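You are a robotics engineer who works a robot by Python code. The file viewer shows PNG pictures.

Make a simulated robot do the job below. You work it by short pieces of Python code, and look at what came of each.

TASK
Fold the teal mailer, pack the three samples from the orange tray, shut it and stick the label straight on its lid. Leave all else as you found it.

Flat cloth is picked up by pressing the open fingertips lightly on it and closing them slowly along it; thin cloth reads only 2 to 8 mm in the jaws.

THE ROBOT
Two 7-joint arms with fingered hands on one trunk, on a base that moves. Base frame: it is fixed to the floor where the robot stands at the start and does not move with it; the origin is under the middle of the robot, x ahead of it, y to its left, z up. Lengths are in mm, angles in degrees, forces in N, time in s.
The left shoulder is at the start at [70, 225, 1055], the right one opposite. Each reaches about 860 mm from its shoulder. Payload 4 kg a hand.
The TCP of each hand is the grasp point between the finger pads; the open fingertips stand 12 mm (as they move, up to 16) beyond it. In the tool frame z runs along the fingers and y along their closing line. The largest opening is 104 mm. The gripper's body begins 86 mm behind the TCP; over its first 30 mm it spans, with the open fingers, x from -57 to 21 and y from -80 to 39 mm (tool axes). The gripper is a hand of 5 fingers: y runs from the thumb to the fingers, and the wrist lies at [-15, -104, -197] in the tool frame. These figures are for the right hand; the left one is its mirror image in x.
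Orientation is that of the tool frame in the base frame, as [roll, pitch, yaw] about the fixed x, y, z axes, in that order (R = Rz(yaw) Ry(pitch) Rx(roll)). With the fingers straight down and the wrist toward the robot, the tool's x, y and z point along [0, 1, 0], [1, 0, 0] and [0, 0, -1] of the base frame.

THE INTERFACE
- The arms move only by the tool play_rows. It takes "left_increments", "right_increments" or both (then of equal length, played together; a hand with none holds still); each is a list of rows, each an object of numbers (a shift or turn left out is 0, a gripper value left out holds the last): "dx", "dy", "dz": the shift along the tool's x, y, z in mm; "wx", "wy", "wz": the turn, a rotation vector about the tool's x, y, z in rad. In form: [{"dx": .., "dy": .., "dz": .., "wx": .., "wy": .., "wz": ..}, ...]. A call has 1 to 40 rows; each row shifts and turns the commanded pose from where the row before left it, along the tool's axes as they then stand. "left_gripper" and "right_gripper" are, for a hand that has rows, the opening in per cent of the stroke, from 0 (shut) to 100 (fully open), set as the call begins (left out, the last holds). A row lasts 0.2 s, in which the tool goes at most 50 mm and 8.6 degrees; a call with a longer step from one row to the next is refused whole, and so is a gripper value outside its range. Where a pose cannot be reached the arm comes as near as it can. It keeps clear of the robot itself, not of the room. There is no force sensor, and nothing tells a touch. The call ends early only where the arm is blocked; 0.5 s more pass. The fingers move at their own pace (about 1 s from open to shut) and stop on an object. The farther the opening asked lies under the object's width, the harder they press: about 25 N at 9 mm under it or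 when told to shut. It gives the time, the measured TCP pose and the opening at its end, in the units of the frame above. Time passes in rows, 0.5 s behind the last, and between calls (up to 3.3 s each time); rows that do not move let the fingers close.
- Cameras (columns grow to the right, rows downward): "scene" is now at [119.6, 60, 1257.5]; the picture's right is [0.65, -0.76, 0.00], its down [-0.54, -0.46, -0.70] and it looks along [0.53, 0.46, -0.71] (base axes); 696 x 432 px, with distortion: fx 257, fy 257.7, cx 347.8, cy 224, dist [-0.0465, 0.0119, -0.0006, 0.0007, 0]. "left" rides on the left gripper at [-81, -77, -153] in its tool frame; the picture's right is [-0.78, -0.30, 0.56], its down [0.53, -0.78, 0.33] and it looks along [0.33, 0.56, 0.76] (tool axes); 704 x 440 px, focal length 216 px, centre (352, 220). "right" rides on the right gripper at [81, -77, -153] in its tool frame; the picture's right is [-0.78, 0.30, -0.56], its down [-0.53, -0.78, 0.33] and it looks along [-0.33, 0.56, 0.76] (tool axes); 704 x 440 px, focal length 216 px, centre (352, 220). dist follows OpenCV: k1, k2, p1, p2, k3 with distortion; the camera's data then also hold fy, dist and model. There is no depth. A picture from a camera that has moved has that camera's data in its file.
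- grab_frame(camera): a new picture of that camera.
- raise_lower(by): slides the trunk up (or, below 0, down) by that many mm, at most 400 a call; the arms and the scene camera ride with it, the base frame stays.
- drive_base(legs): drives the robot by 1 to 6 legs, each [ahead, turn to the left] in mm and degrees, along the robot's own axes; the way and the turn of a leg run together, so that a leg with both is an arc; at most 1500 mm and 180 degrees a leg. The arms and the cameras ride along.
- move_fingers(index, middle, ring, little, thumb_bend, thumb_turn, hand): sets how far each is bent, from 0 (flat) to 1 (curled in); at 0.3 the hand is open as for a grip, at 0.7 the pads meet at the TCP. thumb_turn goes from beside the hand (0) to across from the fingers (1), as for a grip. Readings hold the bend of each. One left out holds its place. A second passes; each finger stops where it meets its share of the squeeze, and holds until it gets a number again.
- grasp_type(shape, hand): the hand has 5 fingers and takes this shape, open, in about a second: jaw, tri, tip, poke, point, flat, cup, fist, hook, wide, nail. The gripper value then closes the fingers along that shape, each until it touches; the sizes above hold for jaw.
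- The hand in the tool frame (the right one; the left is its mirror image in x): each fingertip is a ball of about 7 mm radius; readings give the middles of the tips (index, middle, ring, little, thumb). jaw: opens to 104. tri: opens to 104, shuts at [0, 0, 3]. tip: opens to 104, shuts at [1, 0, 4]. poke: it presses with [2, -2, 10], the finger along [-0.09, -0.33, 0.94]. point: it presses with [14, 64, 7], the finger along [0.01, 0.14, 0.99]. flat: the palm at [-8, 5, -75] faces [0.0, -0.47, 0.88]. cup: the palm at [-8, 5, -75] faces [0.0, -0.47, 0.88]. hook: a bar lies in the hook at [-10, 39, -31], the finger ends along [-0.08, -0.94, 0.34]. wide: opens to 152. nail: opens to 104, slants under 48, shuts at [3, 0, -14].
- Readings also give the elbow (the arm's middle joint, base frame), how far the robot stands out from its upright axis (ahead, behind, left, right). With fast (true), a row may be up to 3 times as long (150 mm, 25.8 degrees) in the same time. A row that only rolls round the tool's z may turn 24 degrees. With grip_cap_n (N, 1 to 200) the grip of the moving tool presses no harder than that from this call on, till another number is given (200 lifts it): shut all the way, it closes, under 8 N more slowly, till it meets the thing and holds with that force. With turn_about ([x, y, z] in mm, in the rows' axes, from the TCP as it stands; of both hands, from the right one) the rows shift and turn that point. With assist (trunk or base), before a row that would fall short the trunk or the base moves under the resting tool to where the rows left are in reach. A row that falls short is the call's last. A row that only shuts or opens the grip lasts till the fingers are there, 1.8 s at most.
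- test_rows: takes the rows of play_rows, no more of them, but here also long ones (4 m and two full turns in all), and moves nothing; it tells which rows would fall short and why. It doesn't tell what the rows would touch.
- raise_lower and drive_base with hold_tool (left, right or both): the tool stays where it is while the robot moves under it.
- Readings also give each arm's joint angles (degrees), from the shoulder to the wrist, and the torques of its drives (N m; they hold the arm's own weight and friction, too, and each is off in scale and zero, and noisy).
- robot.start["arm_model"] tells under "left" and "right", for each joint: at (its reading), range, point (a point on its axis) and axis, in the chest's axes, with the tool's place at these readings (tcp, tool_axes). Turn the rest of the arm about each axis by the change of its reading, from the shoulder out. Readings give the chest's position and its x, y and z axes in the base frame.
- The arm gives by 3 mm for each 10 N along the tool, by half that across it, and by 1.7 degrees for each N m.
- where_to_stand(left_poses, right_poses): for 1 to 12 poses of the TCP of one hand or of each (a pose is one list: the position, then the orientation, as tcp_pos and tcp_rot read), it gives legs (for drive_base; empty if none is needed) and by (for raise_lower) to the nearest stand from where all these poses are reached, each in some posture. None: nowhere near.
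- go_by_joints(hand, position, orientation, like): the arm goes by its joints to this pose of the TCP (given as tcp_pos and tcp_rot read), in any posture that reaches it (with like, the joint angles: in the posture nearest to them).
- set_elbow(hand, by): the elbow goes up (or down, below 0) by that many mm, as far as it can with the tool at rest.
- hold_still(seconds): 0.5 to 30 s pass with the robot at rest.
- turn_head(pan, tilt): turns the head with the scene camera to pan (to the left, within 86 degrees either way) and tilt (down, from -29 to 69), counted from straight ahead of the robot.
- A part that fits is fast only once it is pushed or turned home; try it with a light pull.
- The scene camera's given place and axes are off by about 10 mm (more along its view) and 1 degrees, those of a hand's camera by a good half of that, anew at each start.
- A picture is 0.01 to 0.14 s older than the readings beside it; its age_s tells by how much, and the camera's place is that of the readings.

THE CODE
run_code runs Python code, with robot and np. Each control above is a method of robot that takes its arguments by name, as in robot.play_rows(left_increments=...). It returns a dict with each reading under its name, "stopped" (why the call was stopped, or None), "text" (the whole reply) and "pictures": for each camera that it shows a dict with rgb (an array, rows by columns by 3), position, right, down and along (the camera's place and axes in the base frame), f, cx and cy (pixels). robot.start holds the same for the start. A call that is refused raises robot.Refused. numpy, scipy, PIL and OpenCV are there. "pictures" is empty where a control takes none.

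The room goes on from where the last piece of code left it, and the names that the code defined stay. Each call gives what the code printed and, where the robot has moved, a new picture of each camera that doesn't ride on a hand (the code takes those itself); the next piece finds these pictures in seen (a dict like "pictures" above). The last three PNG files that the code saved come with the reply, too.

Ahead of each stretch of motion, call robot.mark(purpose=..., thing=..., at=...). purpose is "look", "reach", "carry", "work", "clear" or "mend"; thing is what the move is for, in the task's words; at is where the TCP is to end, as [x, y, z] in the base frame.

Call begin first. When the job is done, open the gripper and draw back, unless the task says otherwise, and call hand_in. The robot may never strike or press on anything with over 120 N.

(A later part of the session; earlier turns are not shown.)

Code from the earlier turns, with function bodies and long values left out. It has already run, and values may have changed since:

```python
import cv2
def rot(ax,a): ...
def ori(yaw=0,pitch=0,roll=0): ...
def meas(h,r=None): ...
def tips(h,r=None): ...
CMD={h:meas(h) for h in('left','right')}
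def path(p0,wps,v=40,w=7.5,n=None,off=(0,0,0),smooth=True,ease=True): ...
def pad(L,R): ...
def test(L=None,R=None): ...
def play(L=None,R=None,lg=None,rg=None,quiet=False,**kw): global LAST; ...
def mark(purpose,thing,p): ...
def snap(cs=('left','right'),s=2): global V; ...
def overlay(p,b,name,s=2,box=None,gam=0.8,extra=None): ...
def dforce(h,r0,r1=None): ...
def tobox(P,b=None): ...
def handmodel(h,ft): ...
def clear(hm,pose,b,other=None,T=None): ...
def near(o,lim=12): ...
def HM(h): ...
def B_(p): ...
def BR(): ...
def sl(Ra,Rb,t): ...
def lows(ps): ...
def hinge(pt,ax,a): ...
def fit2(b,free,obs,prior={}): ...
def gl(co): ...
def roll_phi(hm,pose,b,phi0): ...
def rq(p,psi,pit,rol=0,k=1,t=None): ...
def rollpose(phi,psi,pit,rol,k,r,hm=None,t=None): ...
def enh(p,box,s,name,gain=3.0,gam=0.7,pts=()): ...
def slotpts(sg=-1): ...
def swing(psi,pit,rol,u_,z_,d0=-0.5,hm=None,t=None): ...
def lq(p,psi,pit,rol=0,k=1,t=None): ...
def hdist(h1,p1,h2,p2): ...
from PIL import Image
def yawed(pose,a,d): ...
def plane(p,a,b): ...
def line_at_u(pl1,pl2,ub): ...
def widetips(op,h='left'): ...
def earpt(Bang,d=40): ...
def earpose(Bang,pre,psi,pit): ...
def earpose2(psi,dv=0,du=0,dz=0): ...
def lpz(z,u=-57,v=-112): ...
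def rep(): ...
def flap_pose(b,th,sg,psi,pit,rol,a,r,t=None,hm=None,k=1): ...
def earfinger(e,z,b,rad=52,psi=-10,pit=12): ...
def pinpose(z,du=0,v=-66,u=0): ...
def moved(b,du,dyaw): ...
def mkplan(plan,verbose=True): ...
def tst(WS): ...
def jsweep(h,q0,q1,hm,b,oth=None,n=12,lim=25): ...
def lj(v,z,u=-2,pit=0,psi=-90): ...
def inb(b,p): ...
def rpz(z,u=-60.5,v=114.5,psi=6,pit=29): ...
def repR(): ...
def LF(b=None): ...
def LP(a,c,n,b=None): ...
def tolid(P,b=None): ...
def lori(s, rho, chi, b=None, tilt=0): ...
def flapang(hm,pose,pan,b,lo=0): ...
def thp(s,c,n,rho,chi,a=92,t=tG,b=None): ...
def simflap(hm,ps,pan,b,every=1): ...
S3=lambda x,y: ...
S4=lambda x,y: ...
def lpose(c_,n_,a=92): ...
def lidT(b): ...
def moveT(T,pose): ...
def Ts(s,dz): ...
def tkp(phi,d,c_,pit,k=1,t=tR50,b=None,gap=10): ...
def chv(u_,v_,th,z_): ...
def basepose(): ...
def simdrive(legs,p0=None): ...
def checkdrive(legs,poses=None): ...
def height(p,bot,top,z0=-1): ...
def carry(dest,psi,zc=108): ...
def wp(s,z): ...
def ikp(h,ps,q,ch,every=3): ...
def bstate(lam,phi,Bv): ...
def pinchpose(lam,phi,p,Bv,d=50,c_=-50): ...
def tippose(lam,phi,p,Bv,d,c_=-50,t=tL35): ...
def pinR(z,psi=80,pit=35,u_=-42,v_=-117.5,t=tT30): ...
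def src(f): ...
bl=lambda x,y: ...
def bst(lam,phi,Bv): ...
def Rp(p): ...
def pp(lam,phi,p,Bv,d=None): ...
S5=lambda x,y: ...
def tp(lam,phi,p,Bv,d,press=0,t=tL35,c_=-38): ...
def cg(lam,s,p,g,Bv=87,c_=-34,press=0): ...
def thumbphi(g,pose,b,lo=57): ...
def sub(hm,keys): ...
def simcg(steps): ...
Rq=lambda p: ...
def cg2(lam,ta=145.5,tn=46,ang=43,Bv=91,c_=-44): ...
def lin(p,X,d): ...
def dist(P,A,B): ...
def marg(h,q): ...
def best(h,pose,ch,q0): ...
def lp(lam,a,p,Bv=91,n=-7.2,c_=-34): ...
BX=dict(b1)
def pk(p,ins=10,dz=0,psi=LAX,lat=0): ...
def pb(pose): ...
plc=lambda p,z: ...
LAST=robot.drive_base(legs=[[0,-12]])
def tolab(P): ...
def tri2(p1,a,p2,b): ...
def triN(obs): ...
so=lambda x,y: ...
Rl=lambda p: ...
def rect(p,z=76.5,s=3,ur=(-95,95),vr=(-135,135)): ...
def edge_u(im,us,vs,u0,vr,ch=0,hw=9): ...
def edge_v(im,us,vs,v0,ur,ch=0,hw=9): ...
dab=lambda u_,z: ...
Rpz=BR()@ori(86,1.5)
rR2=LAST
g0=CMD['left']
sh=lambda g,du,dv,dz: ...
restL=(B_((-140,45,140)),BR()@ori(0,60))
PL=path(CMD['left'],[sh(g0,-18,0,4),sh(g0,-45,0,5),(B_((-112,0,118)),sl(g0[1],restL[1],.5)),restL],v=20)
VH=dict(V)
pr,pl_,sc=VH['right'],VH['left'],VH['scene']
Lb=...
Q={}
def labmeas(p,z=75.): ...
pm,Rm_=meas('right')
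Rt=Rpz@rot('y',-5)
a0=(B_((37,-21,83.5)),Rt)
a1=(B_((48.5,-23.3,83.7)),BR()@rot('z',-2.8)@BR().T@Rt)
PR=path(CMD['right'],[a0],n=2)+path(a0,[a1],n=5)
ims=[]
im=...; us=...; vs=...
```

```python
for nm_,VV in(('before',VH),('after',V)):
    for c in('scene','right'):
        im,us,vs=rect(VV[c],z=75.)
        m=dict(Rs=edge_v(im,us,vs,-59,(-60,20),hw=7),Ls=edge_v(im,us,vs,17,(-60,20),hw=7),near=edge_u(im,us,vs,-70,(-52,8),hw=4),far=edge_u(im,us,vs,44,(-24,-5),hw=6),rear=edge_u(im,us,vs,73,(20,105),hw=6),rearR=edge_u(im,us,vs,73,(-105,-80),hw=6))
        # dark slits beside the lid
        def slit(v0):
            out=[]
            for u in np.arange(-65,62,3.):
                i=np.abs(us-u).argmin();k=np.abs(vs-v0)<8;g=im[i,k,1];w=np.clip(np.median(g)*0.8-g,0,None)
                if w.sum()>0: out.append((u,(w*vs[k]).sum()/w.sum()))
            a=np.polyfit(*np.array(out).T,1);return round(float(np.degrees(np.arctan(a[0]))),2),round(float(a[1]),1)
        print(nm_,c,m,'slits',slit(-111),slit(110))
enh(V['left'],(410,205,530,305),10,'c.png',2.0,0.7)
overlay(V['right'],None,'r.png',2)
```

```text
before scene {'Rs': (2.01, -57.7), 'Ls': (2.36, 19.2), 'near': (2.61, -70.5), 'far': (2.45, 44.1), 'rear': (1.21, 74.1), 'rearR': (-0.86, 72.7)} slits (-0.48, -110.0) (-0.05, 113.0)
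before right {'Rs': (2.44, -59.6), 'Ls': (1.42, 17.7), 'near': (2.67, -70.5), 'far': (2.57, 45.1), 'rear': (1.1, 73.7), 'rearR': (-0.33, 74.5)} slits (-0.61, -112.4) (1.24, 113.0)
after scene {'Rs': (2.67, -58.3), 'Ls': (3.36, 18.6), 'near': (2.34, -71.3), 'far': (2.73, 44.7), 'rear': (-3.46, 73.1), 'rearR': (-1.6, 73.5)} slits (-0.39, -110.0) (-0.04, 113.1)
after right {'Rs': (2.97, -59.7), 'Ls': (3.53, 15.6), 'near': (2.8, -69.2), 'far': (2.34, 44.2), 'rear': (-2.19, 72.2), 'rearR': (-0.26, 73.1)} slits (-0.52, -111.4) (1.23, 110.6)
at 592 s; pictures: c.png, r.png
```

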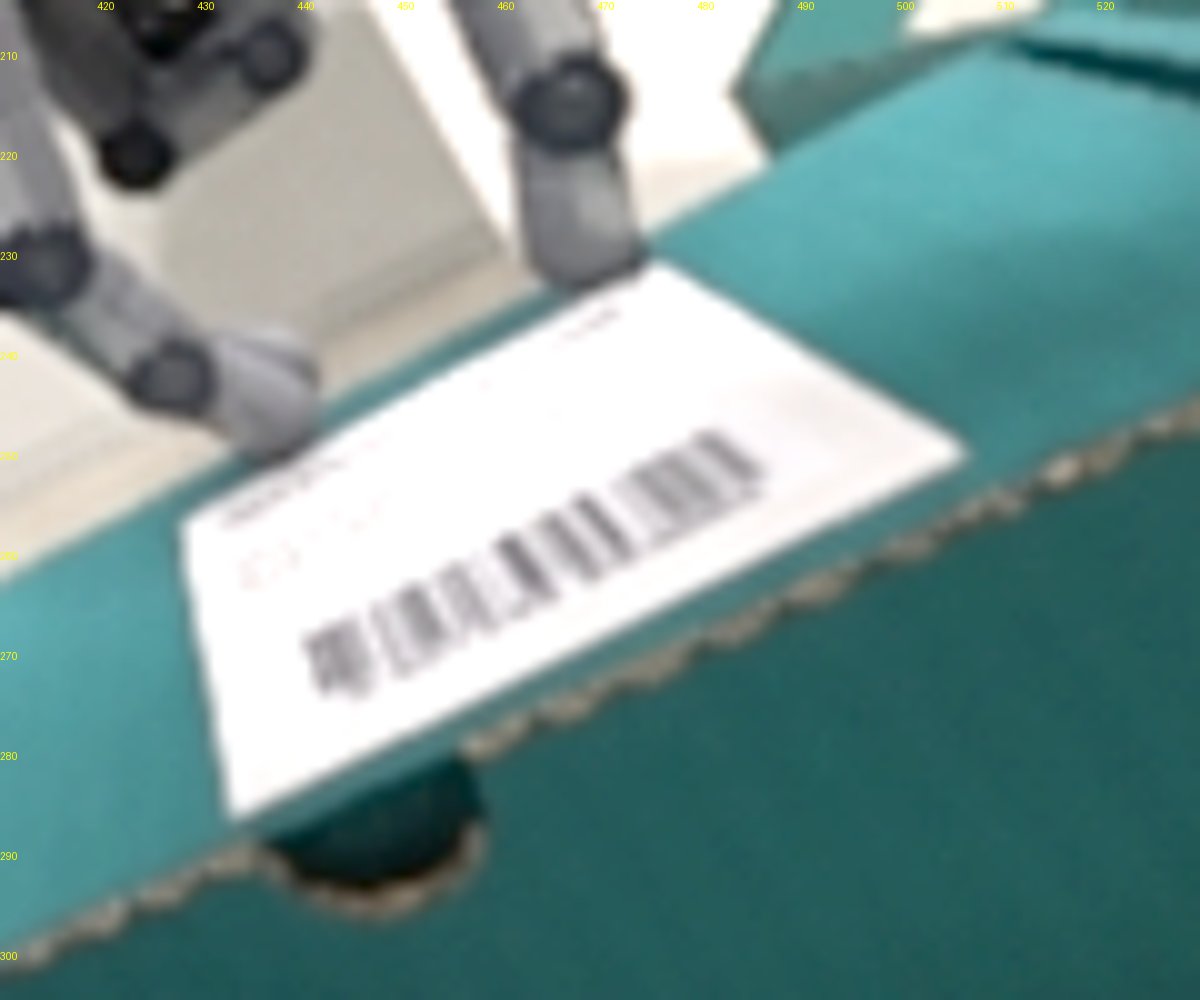

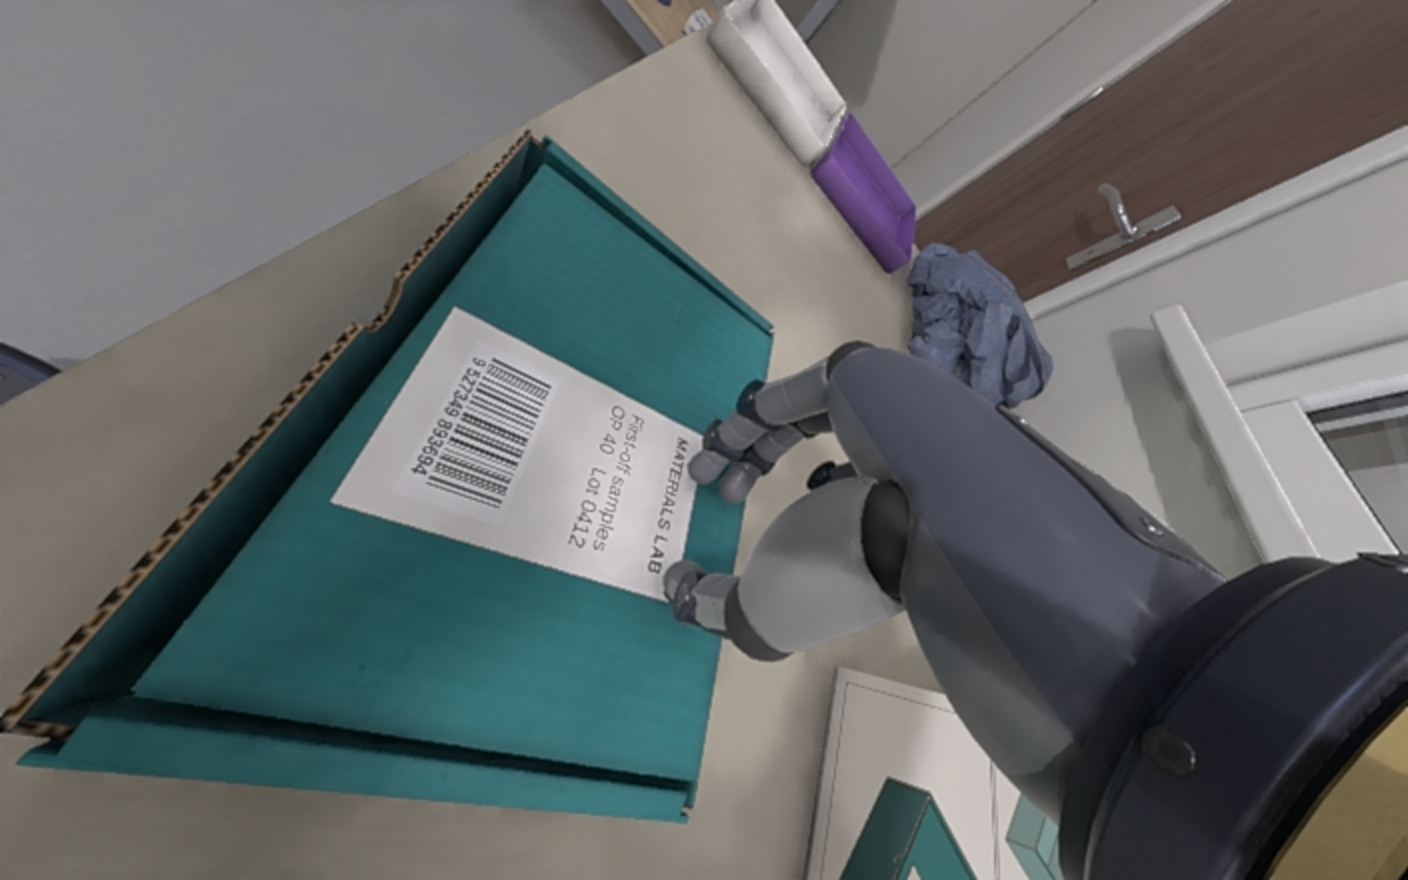

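```python
Rd=BR()@ori(86,1.5)
def dab2(u_,dz): 
    return (B_((u_,-20.5+0.05*(u_+13),85.5+0.025*(u_-39)+dz)),Rd)
PR=[];cur=CMD['right']
for u_ in(12,-22,-55):
    lift=(cur[0]+[0,0,13],cur[1])
    seg=[(cur[0]+[0,0,7],cur[1])]+path((cur[0]+[0,0,7],cur[1]),[((lift[0]+dab2(u_,9)[0])/2+[0,0,3],Rd),dab2(u_,4)],n=3,ease=False)+[dab2(u_,-2),dab2(u_,-6.5),dab2(u_,-6.5)]
    PR.append(seg);cur=seg[-1]
hr=HM('right');hlc=(HM('left'),meas('left'))
for seg in PR:
    print([tobox(g[0]).round().tolist() for g in seg],near({k:v for k,v in clear(hr,seg[-1],BX,hlc).items() if k in('hand','F')},60))
test(R=sum(PR,[]))
```

```text
[[49.0, -23.0, 91.0], [39.0, -22.0, 97.0], [27.0, -21.0, 98.0], [12.0, -19.0, 89.0], [12.0, -19.0, 83.0], [12.0, -19.0, 78.0], [12.0, -19.0, 78.0]] {}
[[12.0, -19.0, 85.0], [2.0, -20.0, 93.0], [-11.0, -20.0, 94.0], [-22.0, -21.0, 88.0], [-22.0, -21.0, 82.0], [-22.0, -21.0, 77.0], [-22.0, -21.0, 77.0]] {'F': (44.4, 'indexT')}
[[-22.0, -21.0, 84.0], [-32.0, -21.0, 93.0], [-44.0, -22.0, 94.0], [-55.0, -23.0, 87.0], [-55.0, -23.0, 81.0], [-55.0, -23.0, 77.0], [-55.0, -23.0, 77.0]] {'F': (11.9, 'indexT')}
21 rows: every row is in reach
right fingertips at the last pose, as now bent (base frame): [[636.0, 105.0, 859.0], [652.0, 112.0, 859.0], [680.0, 89.0, 918.0], [690.0, 92.0, 924.0], [663.0, 64.0, 859.0]]
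at 592 s; pictures: scene
```

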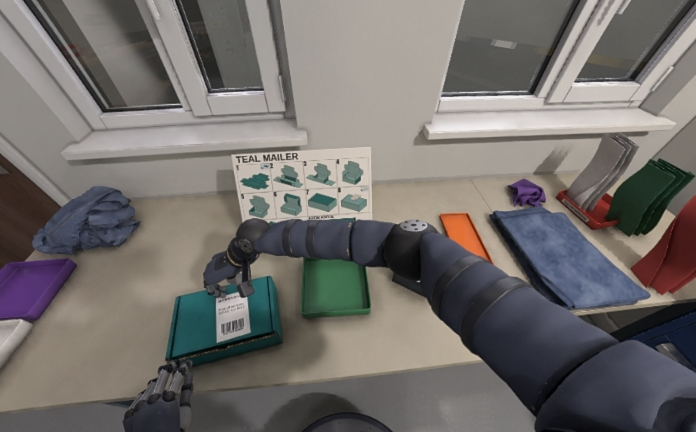

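```python
for u_ in(12,-22,-55):
    cur=CMD['right'];l0=(cur[0]+[0,0,11],cur[1])
    seg=[l0]+path(l0,[((l0[0]+dab2(u_,6)[0])/2+[0,0,6],Rd),dab2(u_,5)],n=3,ease=False)+[dab2(u_,-2),dab2(u_,-7)]
    mark('work','label: press it onto the lid',dab2(u_,0)[0])
    play(R=seg,quiet=True)
    print(u_,[tobox(t).round(1) for t in tips('right')[[0,1,4]]],(meas('right')[0]-CMD['right'][0]).round(1),LAST['right_joint angles'])
snap([])
overlay(V['left'],None,'l.png',2);overlay(V['right'],None,'r.png',2)
```

```text
12 [array([ 3.1,  5.5, 80.7]), array([21.4,  4.4, 82.1]), array([ 10.4, -43.1,  81.7])] [-1.4  1.1  7.3] [66.1, -8.2, -93.6, 60.9, -90.9, 44.5, 147.3]
-22 [array([-29.8,   3.3,  79.7]), array([-11.5,   2.2,  81.1]), array([-23.8, -44.3,  81.5])] [-0.2  0.8  7.1] [63.9, -4.5, -93.0, 71.1, -100.1, 45.0, 156.7]
-55 [array([-63. ,   0.8,  79.1]), array([-44.8,  -0.3,  80.6]), array([-57.3, -46.6,  79.8])] [-0.3 -0.   7.5] [60.9, -2.0, -91.8, 79.0, -108.5, 46.7, 163.9]
at 597 s; pictures: scene, l.png, r.png
```

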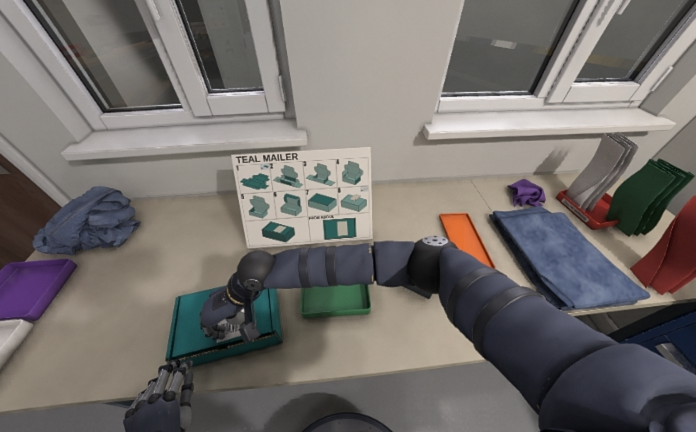

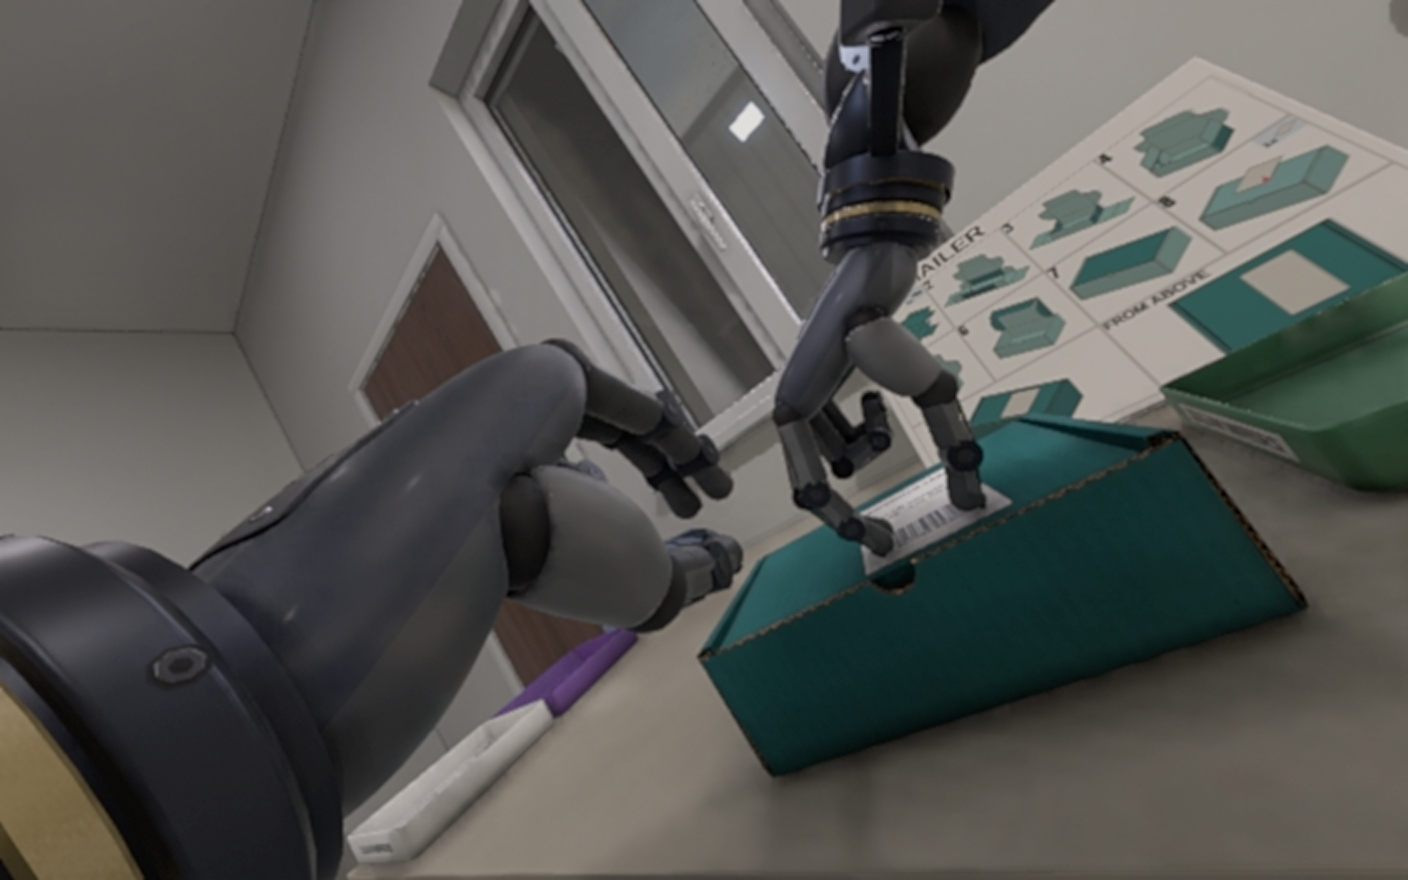

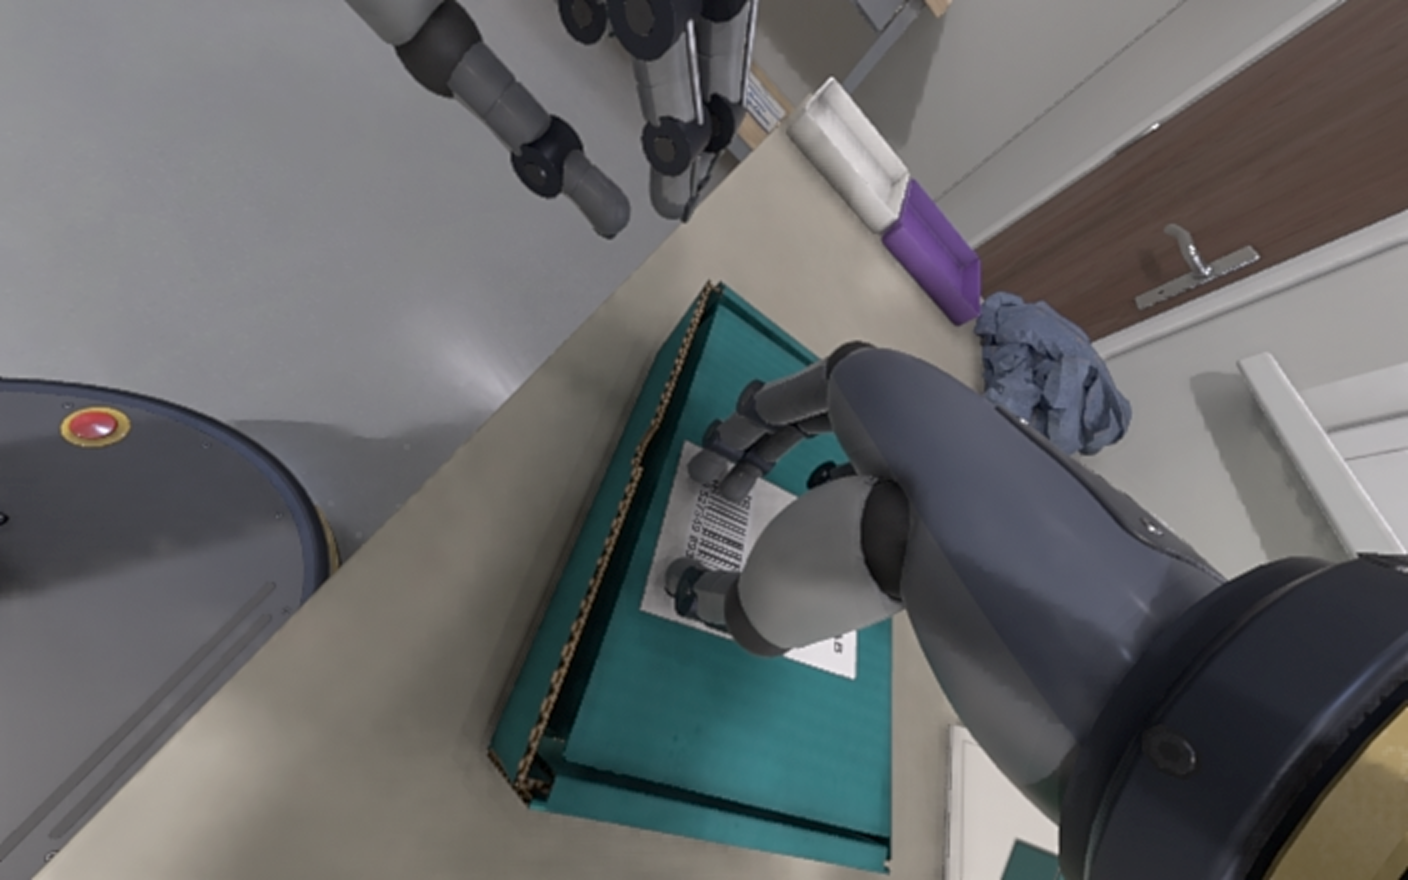

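```python
endR=(B_((-30,-200,235)),BR()@ori(80,24));endL=(B_((-170,70,175)),BR()@ori(0,58))
cur=CMD['right']
PR=path(cur,[(cur[0]+[0,0,30],cur[1]),(B_((-48,-80,165)),sl(cur[1],endR[1],.4)),endR],v=36)
PL=path(CMD['left'],[endL],n=5)
tO=np.array([[8.4,57.4,2.8],[-8.6,58.6,3.9],[-25.1,-7,-51],[-36.6,-9.7,-56.2],[0,-58.6,0.8]]);hOR=handmodel('right',tO);tOL=tO.copy();tOL[:,0]*=-1;hOL=handmodel('left',tOL)
a_,b_,n_=pad(PL,PR)
for x,y in zip(a_,b_): print(near(clear(hOL,x,BX),40),near({k:v for k,v in clear(hOR,y,BX,(hOL,x)).items() if k in('lid','hand','green','card','sR')},40))
test(L=PL,R=PR)
mark('clear','teal mailer',endR[0])
play(R=PR[:2],quiet=True) if False else None
play(L=PL,R=PR,lg=100,rg=100)
snap([]);VE=dict(V)
ims=[rect(V[c],z=74.5)[0] for c in('right','scene')]
Image.fromarray(np.vstack(ims).astype(np.uint8)).save('a.png')
overlay(V['left'],None,'l.png',2);overlay(V['right'],None,'r.png',2)
```

```text
{} {'lid': (10.5, 'thumbT'), 'sR': (27.3, 'thumbT')}
{} {'lid': (37.8, 'thumbT')}
{} {}
{} {}
{} {}
{} {}
{} {}
{} {}
{} {}
9 rows: every row is in reach
left fingertips at the last pose, as now bent (base frame): [[522.0, 114.0, 971.0], [513.0, 129.0, 972.0], [451.0, 115.0, 985.0], [441.0, 122.0, 988.0], [504.0, 114.0, 947.0]]
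right fingertips at the last pose, as now bent (base frame): [[741.0, -40.0, 1027.0], [758.0, -35.0, 1027.0], [789.0, -80.0, 1069.0], [801.0, -80.0, 1074.0], [763.0, -79.0, 1008.0]]
t 599.0 rows 9 chest z 1265.5
left tcp [-142.1 -228.4  176.7] err [-0.6 -1.8  2.7] rot err [-0.1 -0.   0.1] open 96.9 tri elbow [-376.    5.  359.]
   tips [[-107.4, -231.2, 225.0], [-109.5, -213.0, 224.5], [-196.9, -213.2, 200.5], [-204.9, -203.4, 202.8], [-172.5, -233.9, 125.1]]
   q [-19.2, 71.2, -75.9, 133.0, -97.5, -98.9, 118.8] tau [0.14, 10.24, 0.43, 3.38, -1.11, -0.73, 0.03]
right tcp [  44.7 -466.4  235.6] err [-0.2  0.5  1.6] rot err [-0.   0.3  0.2] open 95.5 tri elbow [ -70. -922.  343.]
   tips [[36.0, -411.1, 257.2], [53.2, -410.7, 256.1], [71.1, -495.4, 283.6], [81.6, -500.2, 287.9], [45.1, -520.6, 209.9]]
   q [59.5, 36.7, -71.4, 108.7, -83.1, 41.7, 145.7] tau [13.97, 1.16, 7.15, 2.28, 0.28, -0.73, 0.16]
at 602 s; pictures: scene, a.png, l.png, r.png
```

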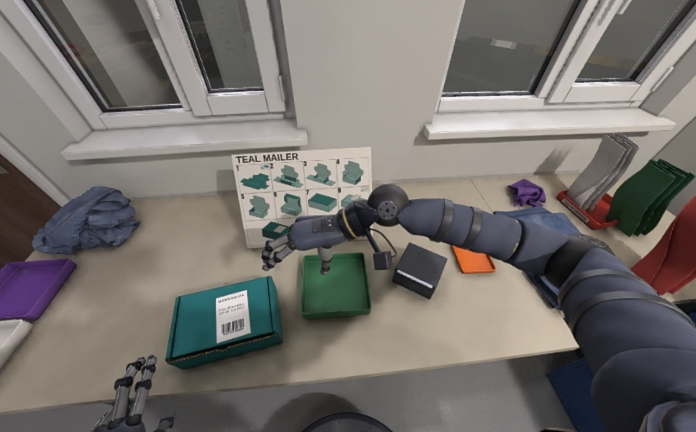

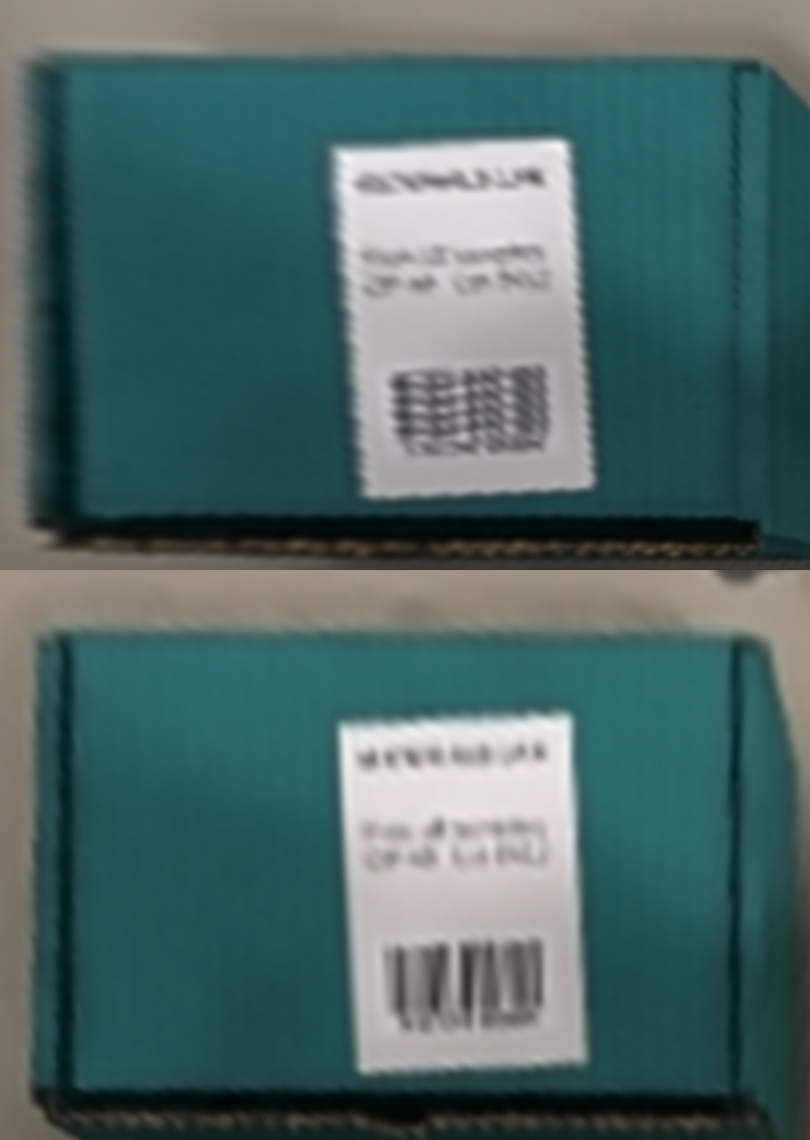

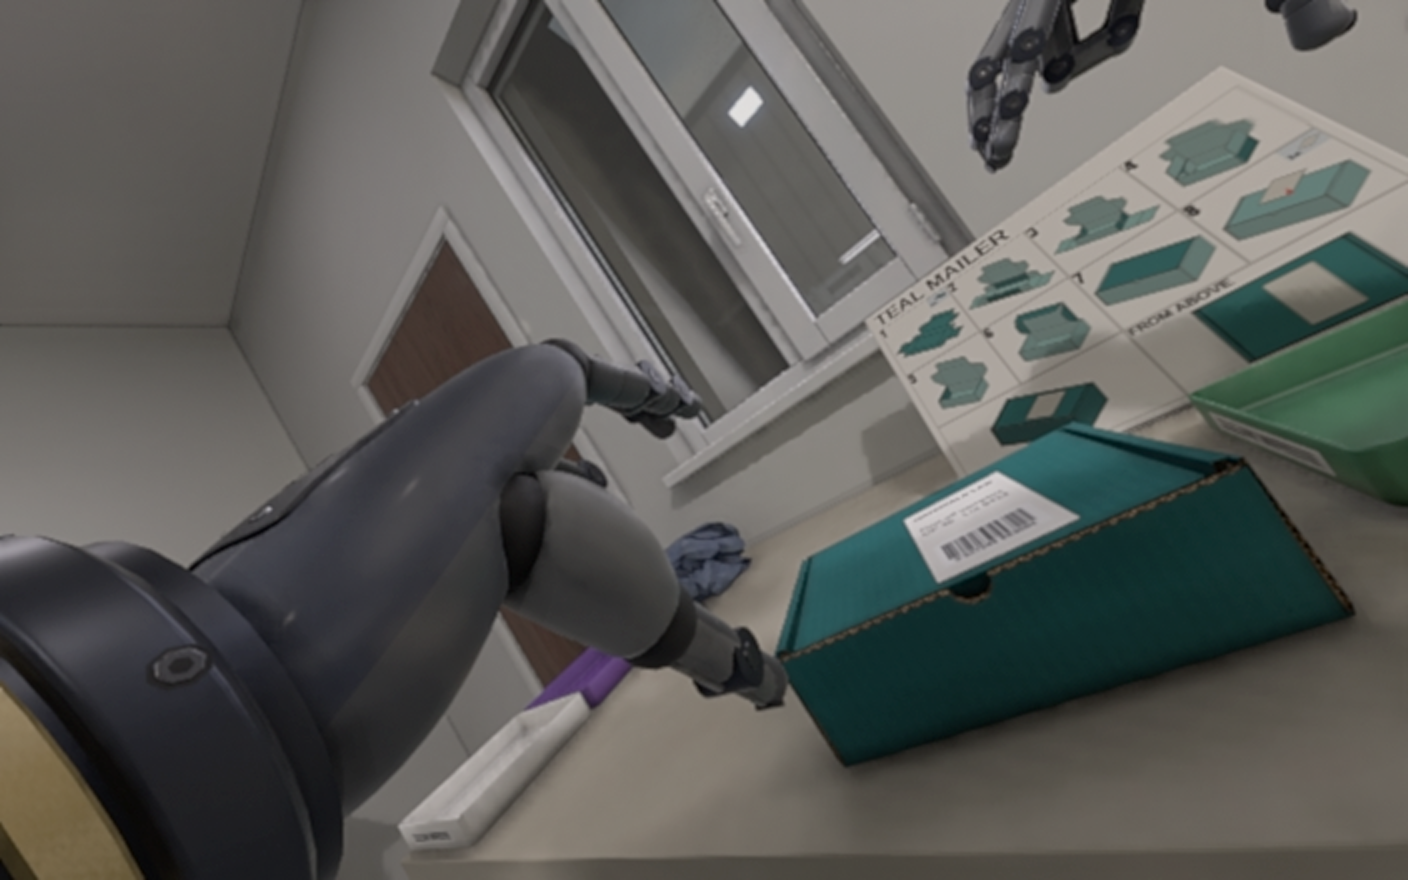

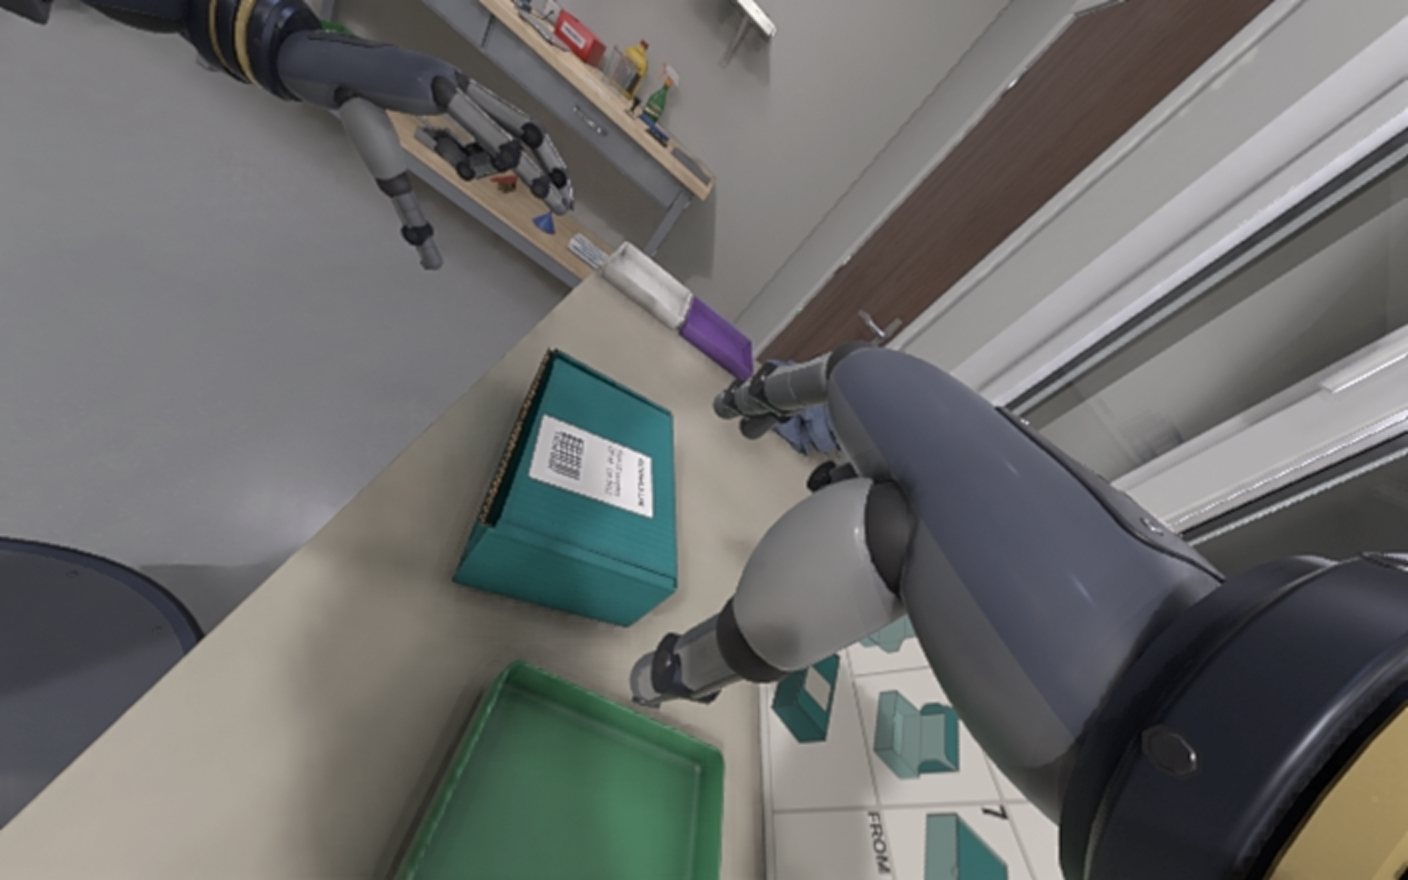

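```python
for c in('scene','right'):
    im,us,vs=rect(VE[c],z=74.5)
    print(c,'label near',edge_u(im,us,vs,-71,(-55,8),hw=4),'far',edge_u(im,us,vs,46,(-50,15),hw=6),'R',edge_v(im,us,vs,-58,(-62,38),hw=8),'L',edge_v(im,us,vs,19,(-62,38),hw=8),'lid rear',edge_u(im,us,vs,74,(-100,100),hw=6))
pr,pl_,sc=VE['right'],VE['left'],VE['scene']
enh(pl_,(380,200,690,395),4,'a.png',2.2,0.7)
enh(pr,(215,165,350,320),7,'b.png',1.4,0.7)
s0=robot.start['pictures']['scene']['rgb']
Image.fromarray(np.vstack([cv2.resize(s0,None,fx=1.6,fy=1.6,interpolation=cv2.INTER_CUBIC),cv2.resize(sc['rgb'],None,fx=1.6,fy=1.6,interpolation=cv2.INTER_CUBIC)])).save('c.png')
```

```text
scene label near (2.49, -70.9) far (2.69, 45.3) R (2.72, -57.8) L (3.17, 19.4) lid rear (-0.27, 74.5)
right label near (2.58, -69.6) far (2.97, 47.5) R (4.15, -59.0) L (4.65, 19.1) lid rear (-0.22, 76.3)
at 602 s; pictures: a.png, b.png, c.png
```

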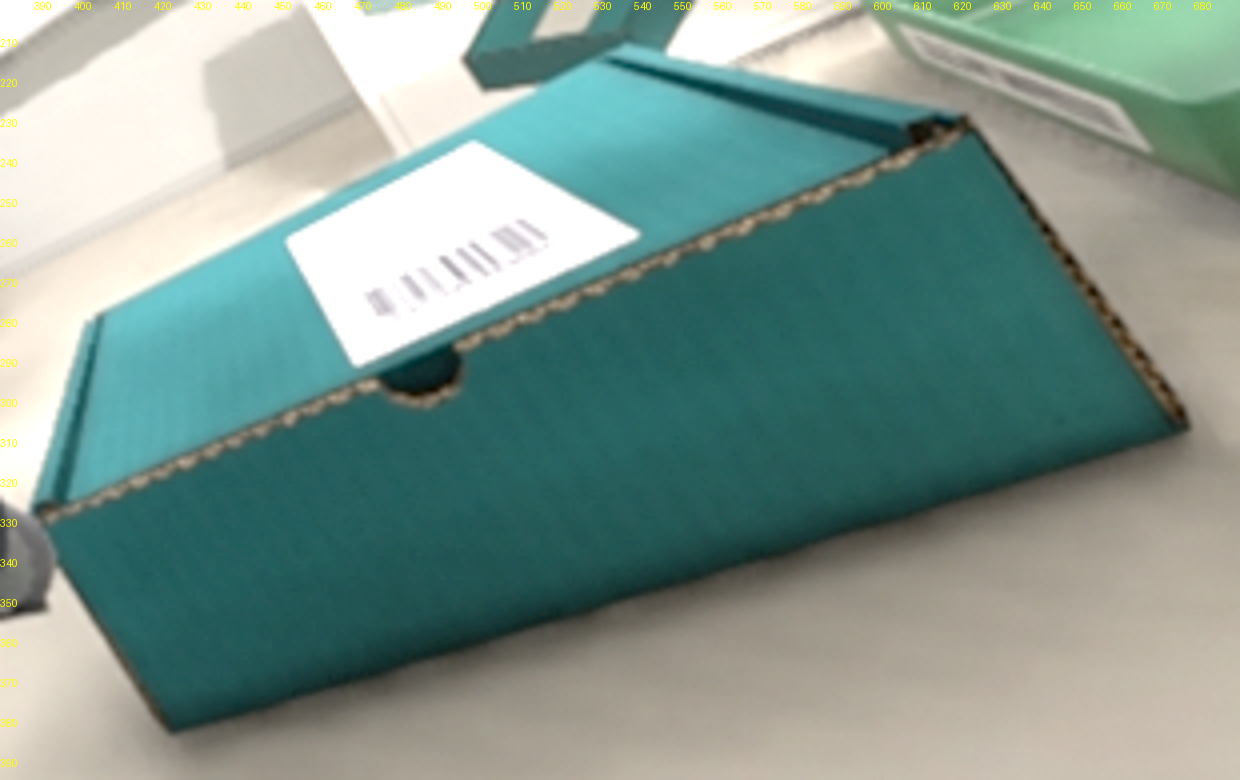

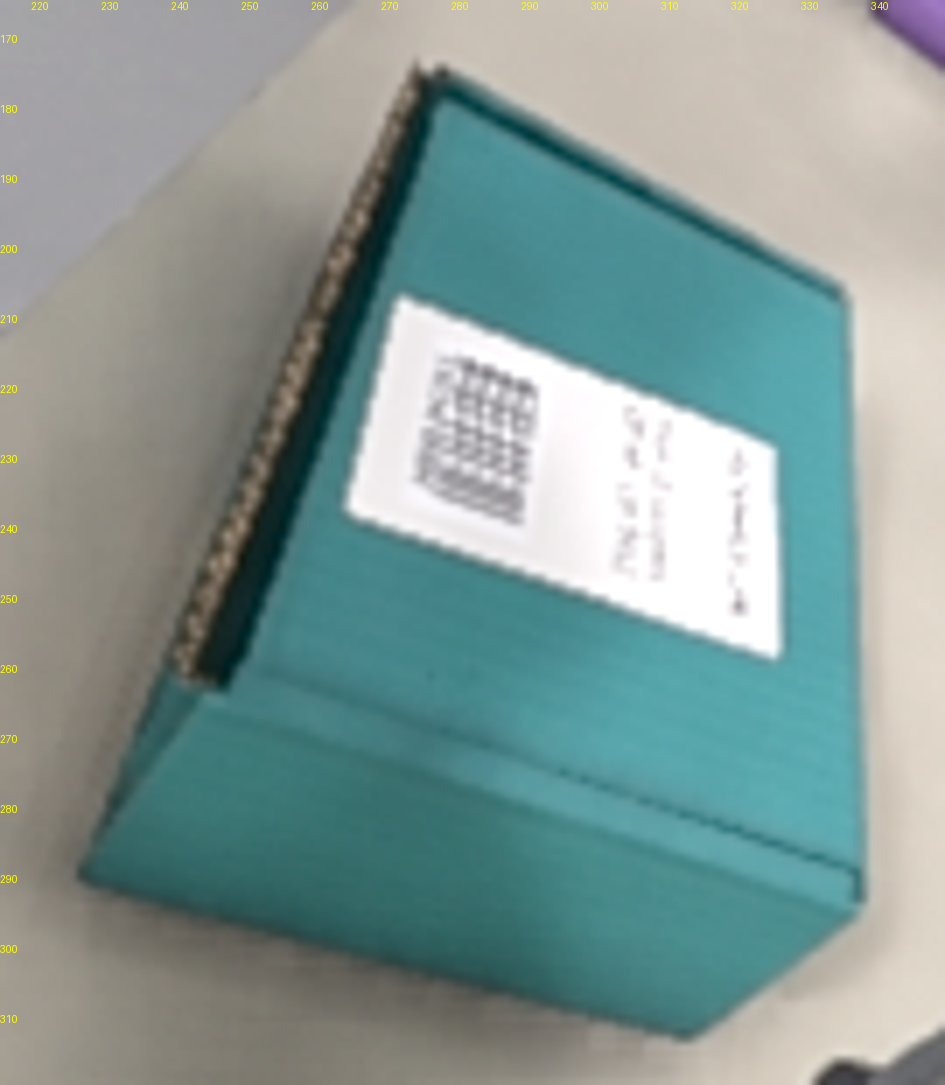

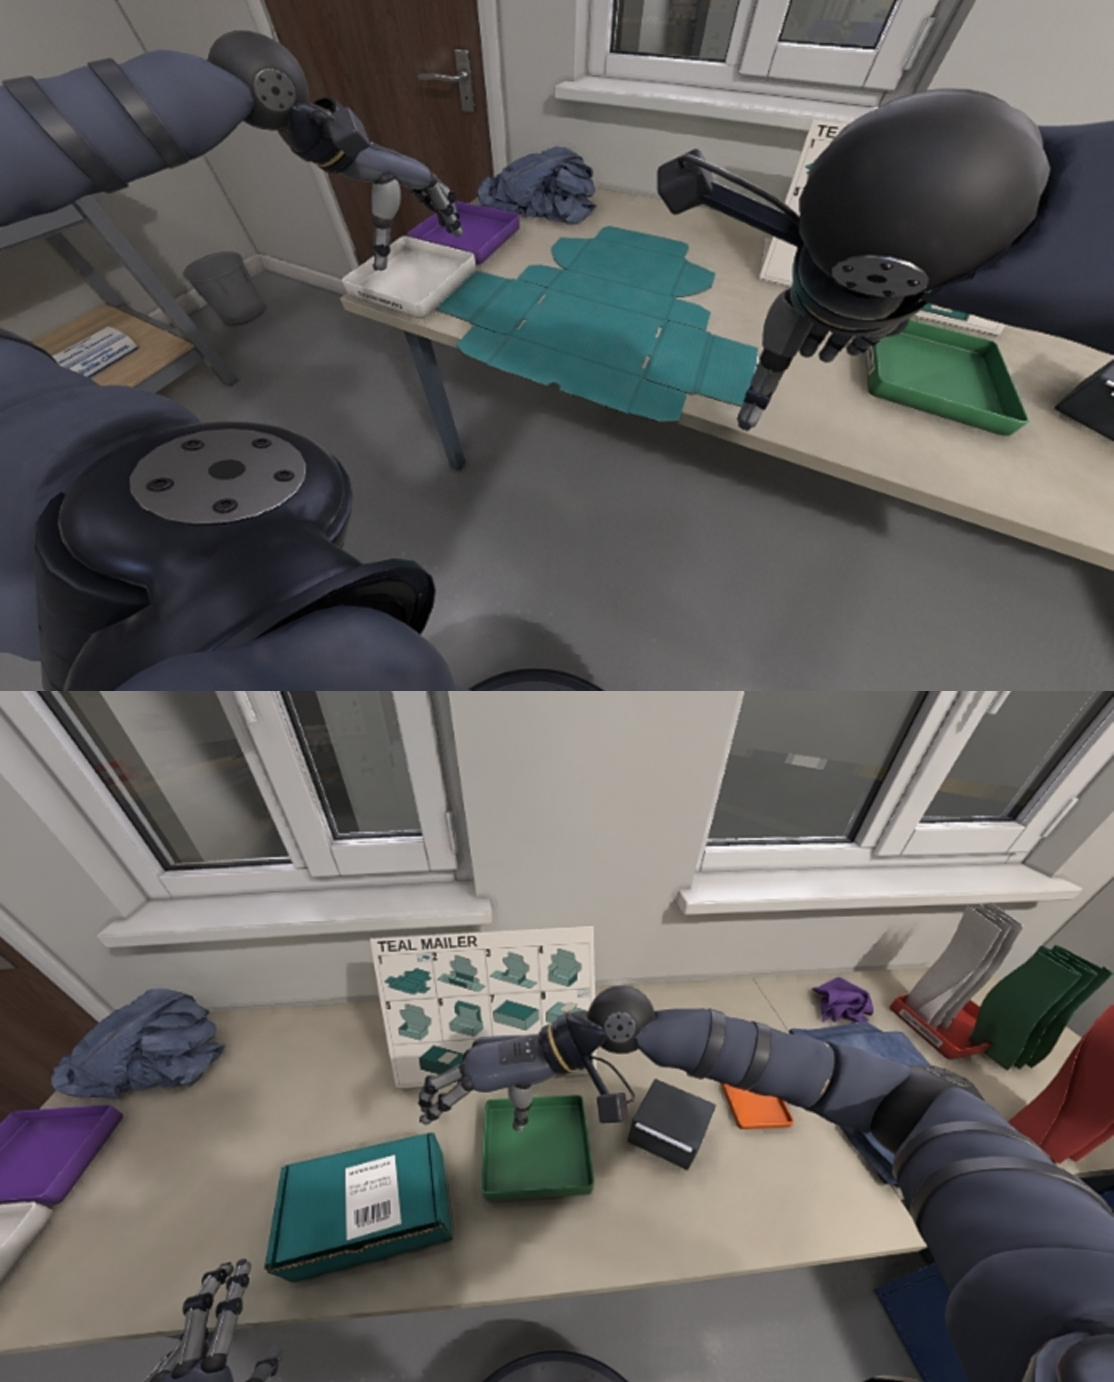

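Request:
hand_in()

```text
Handed in.
```

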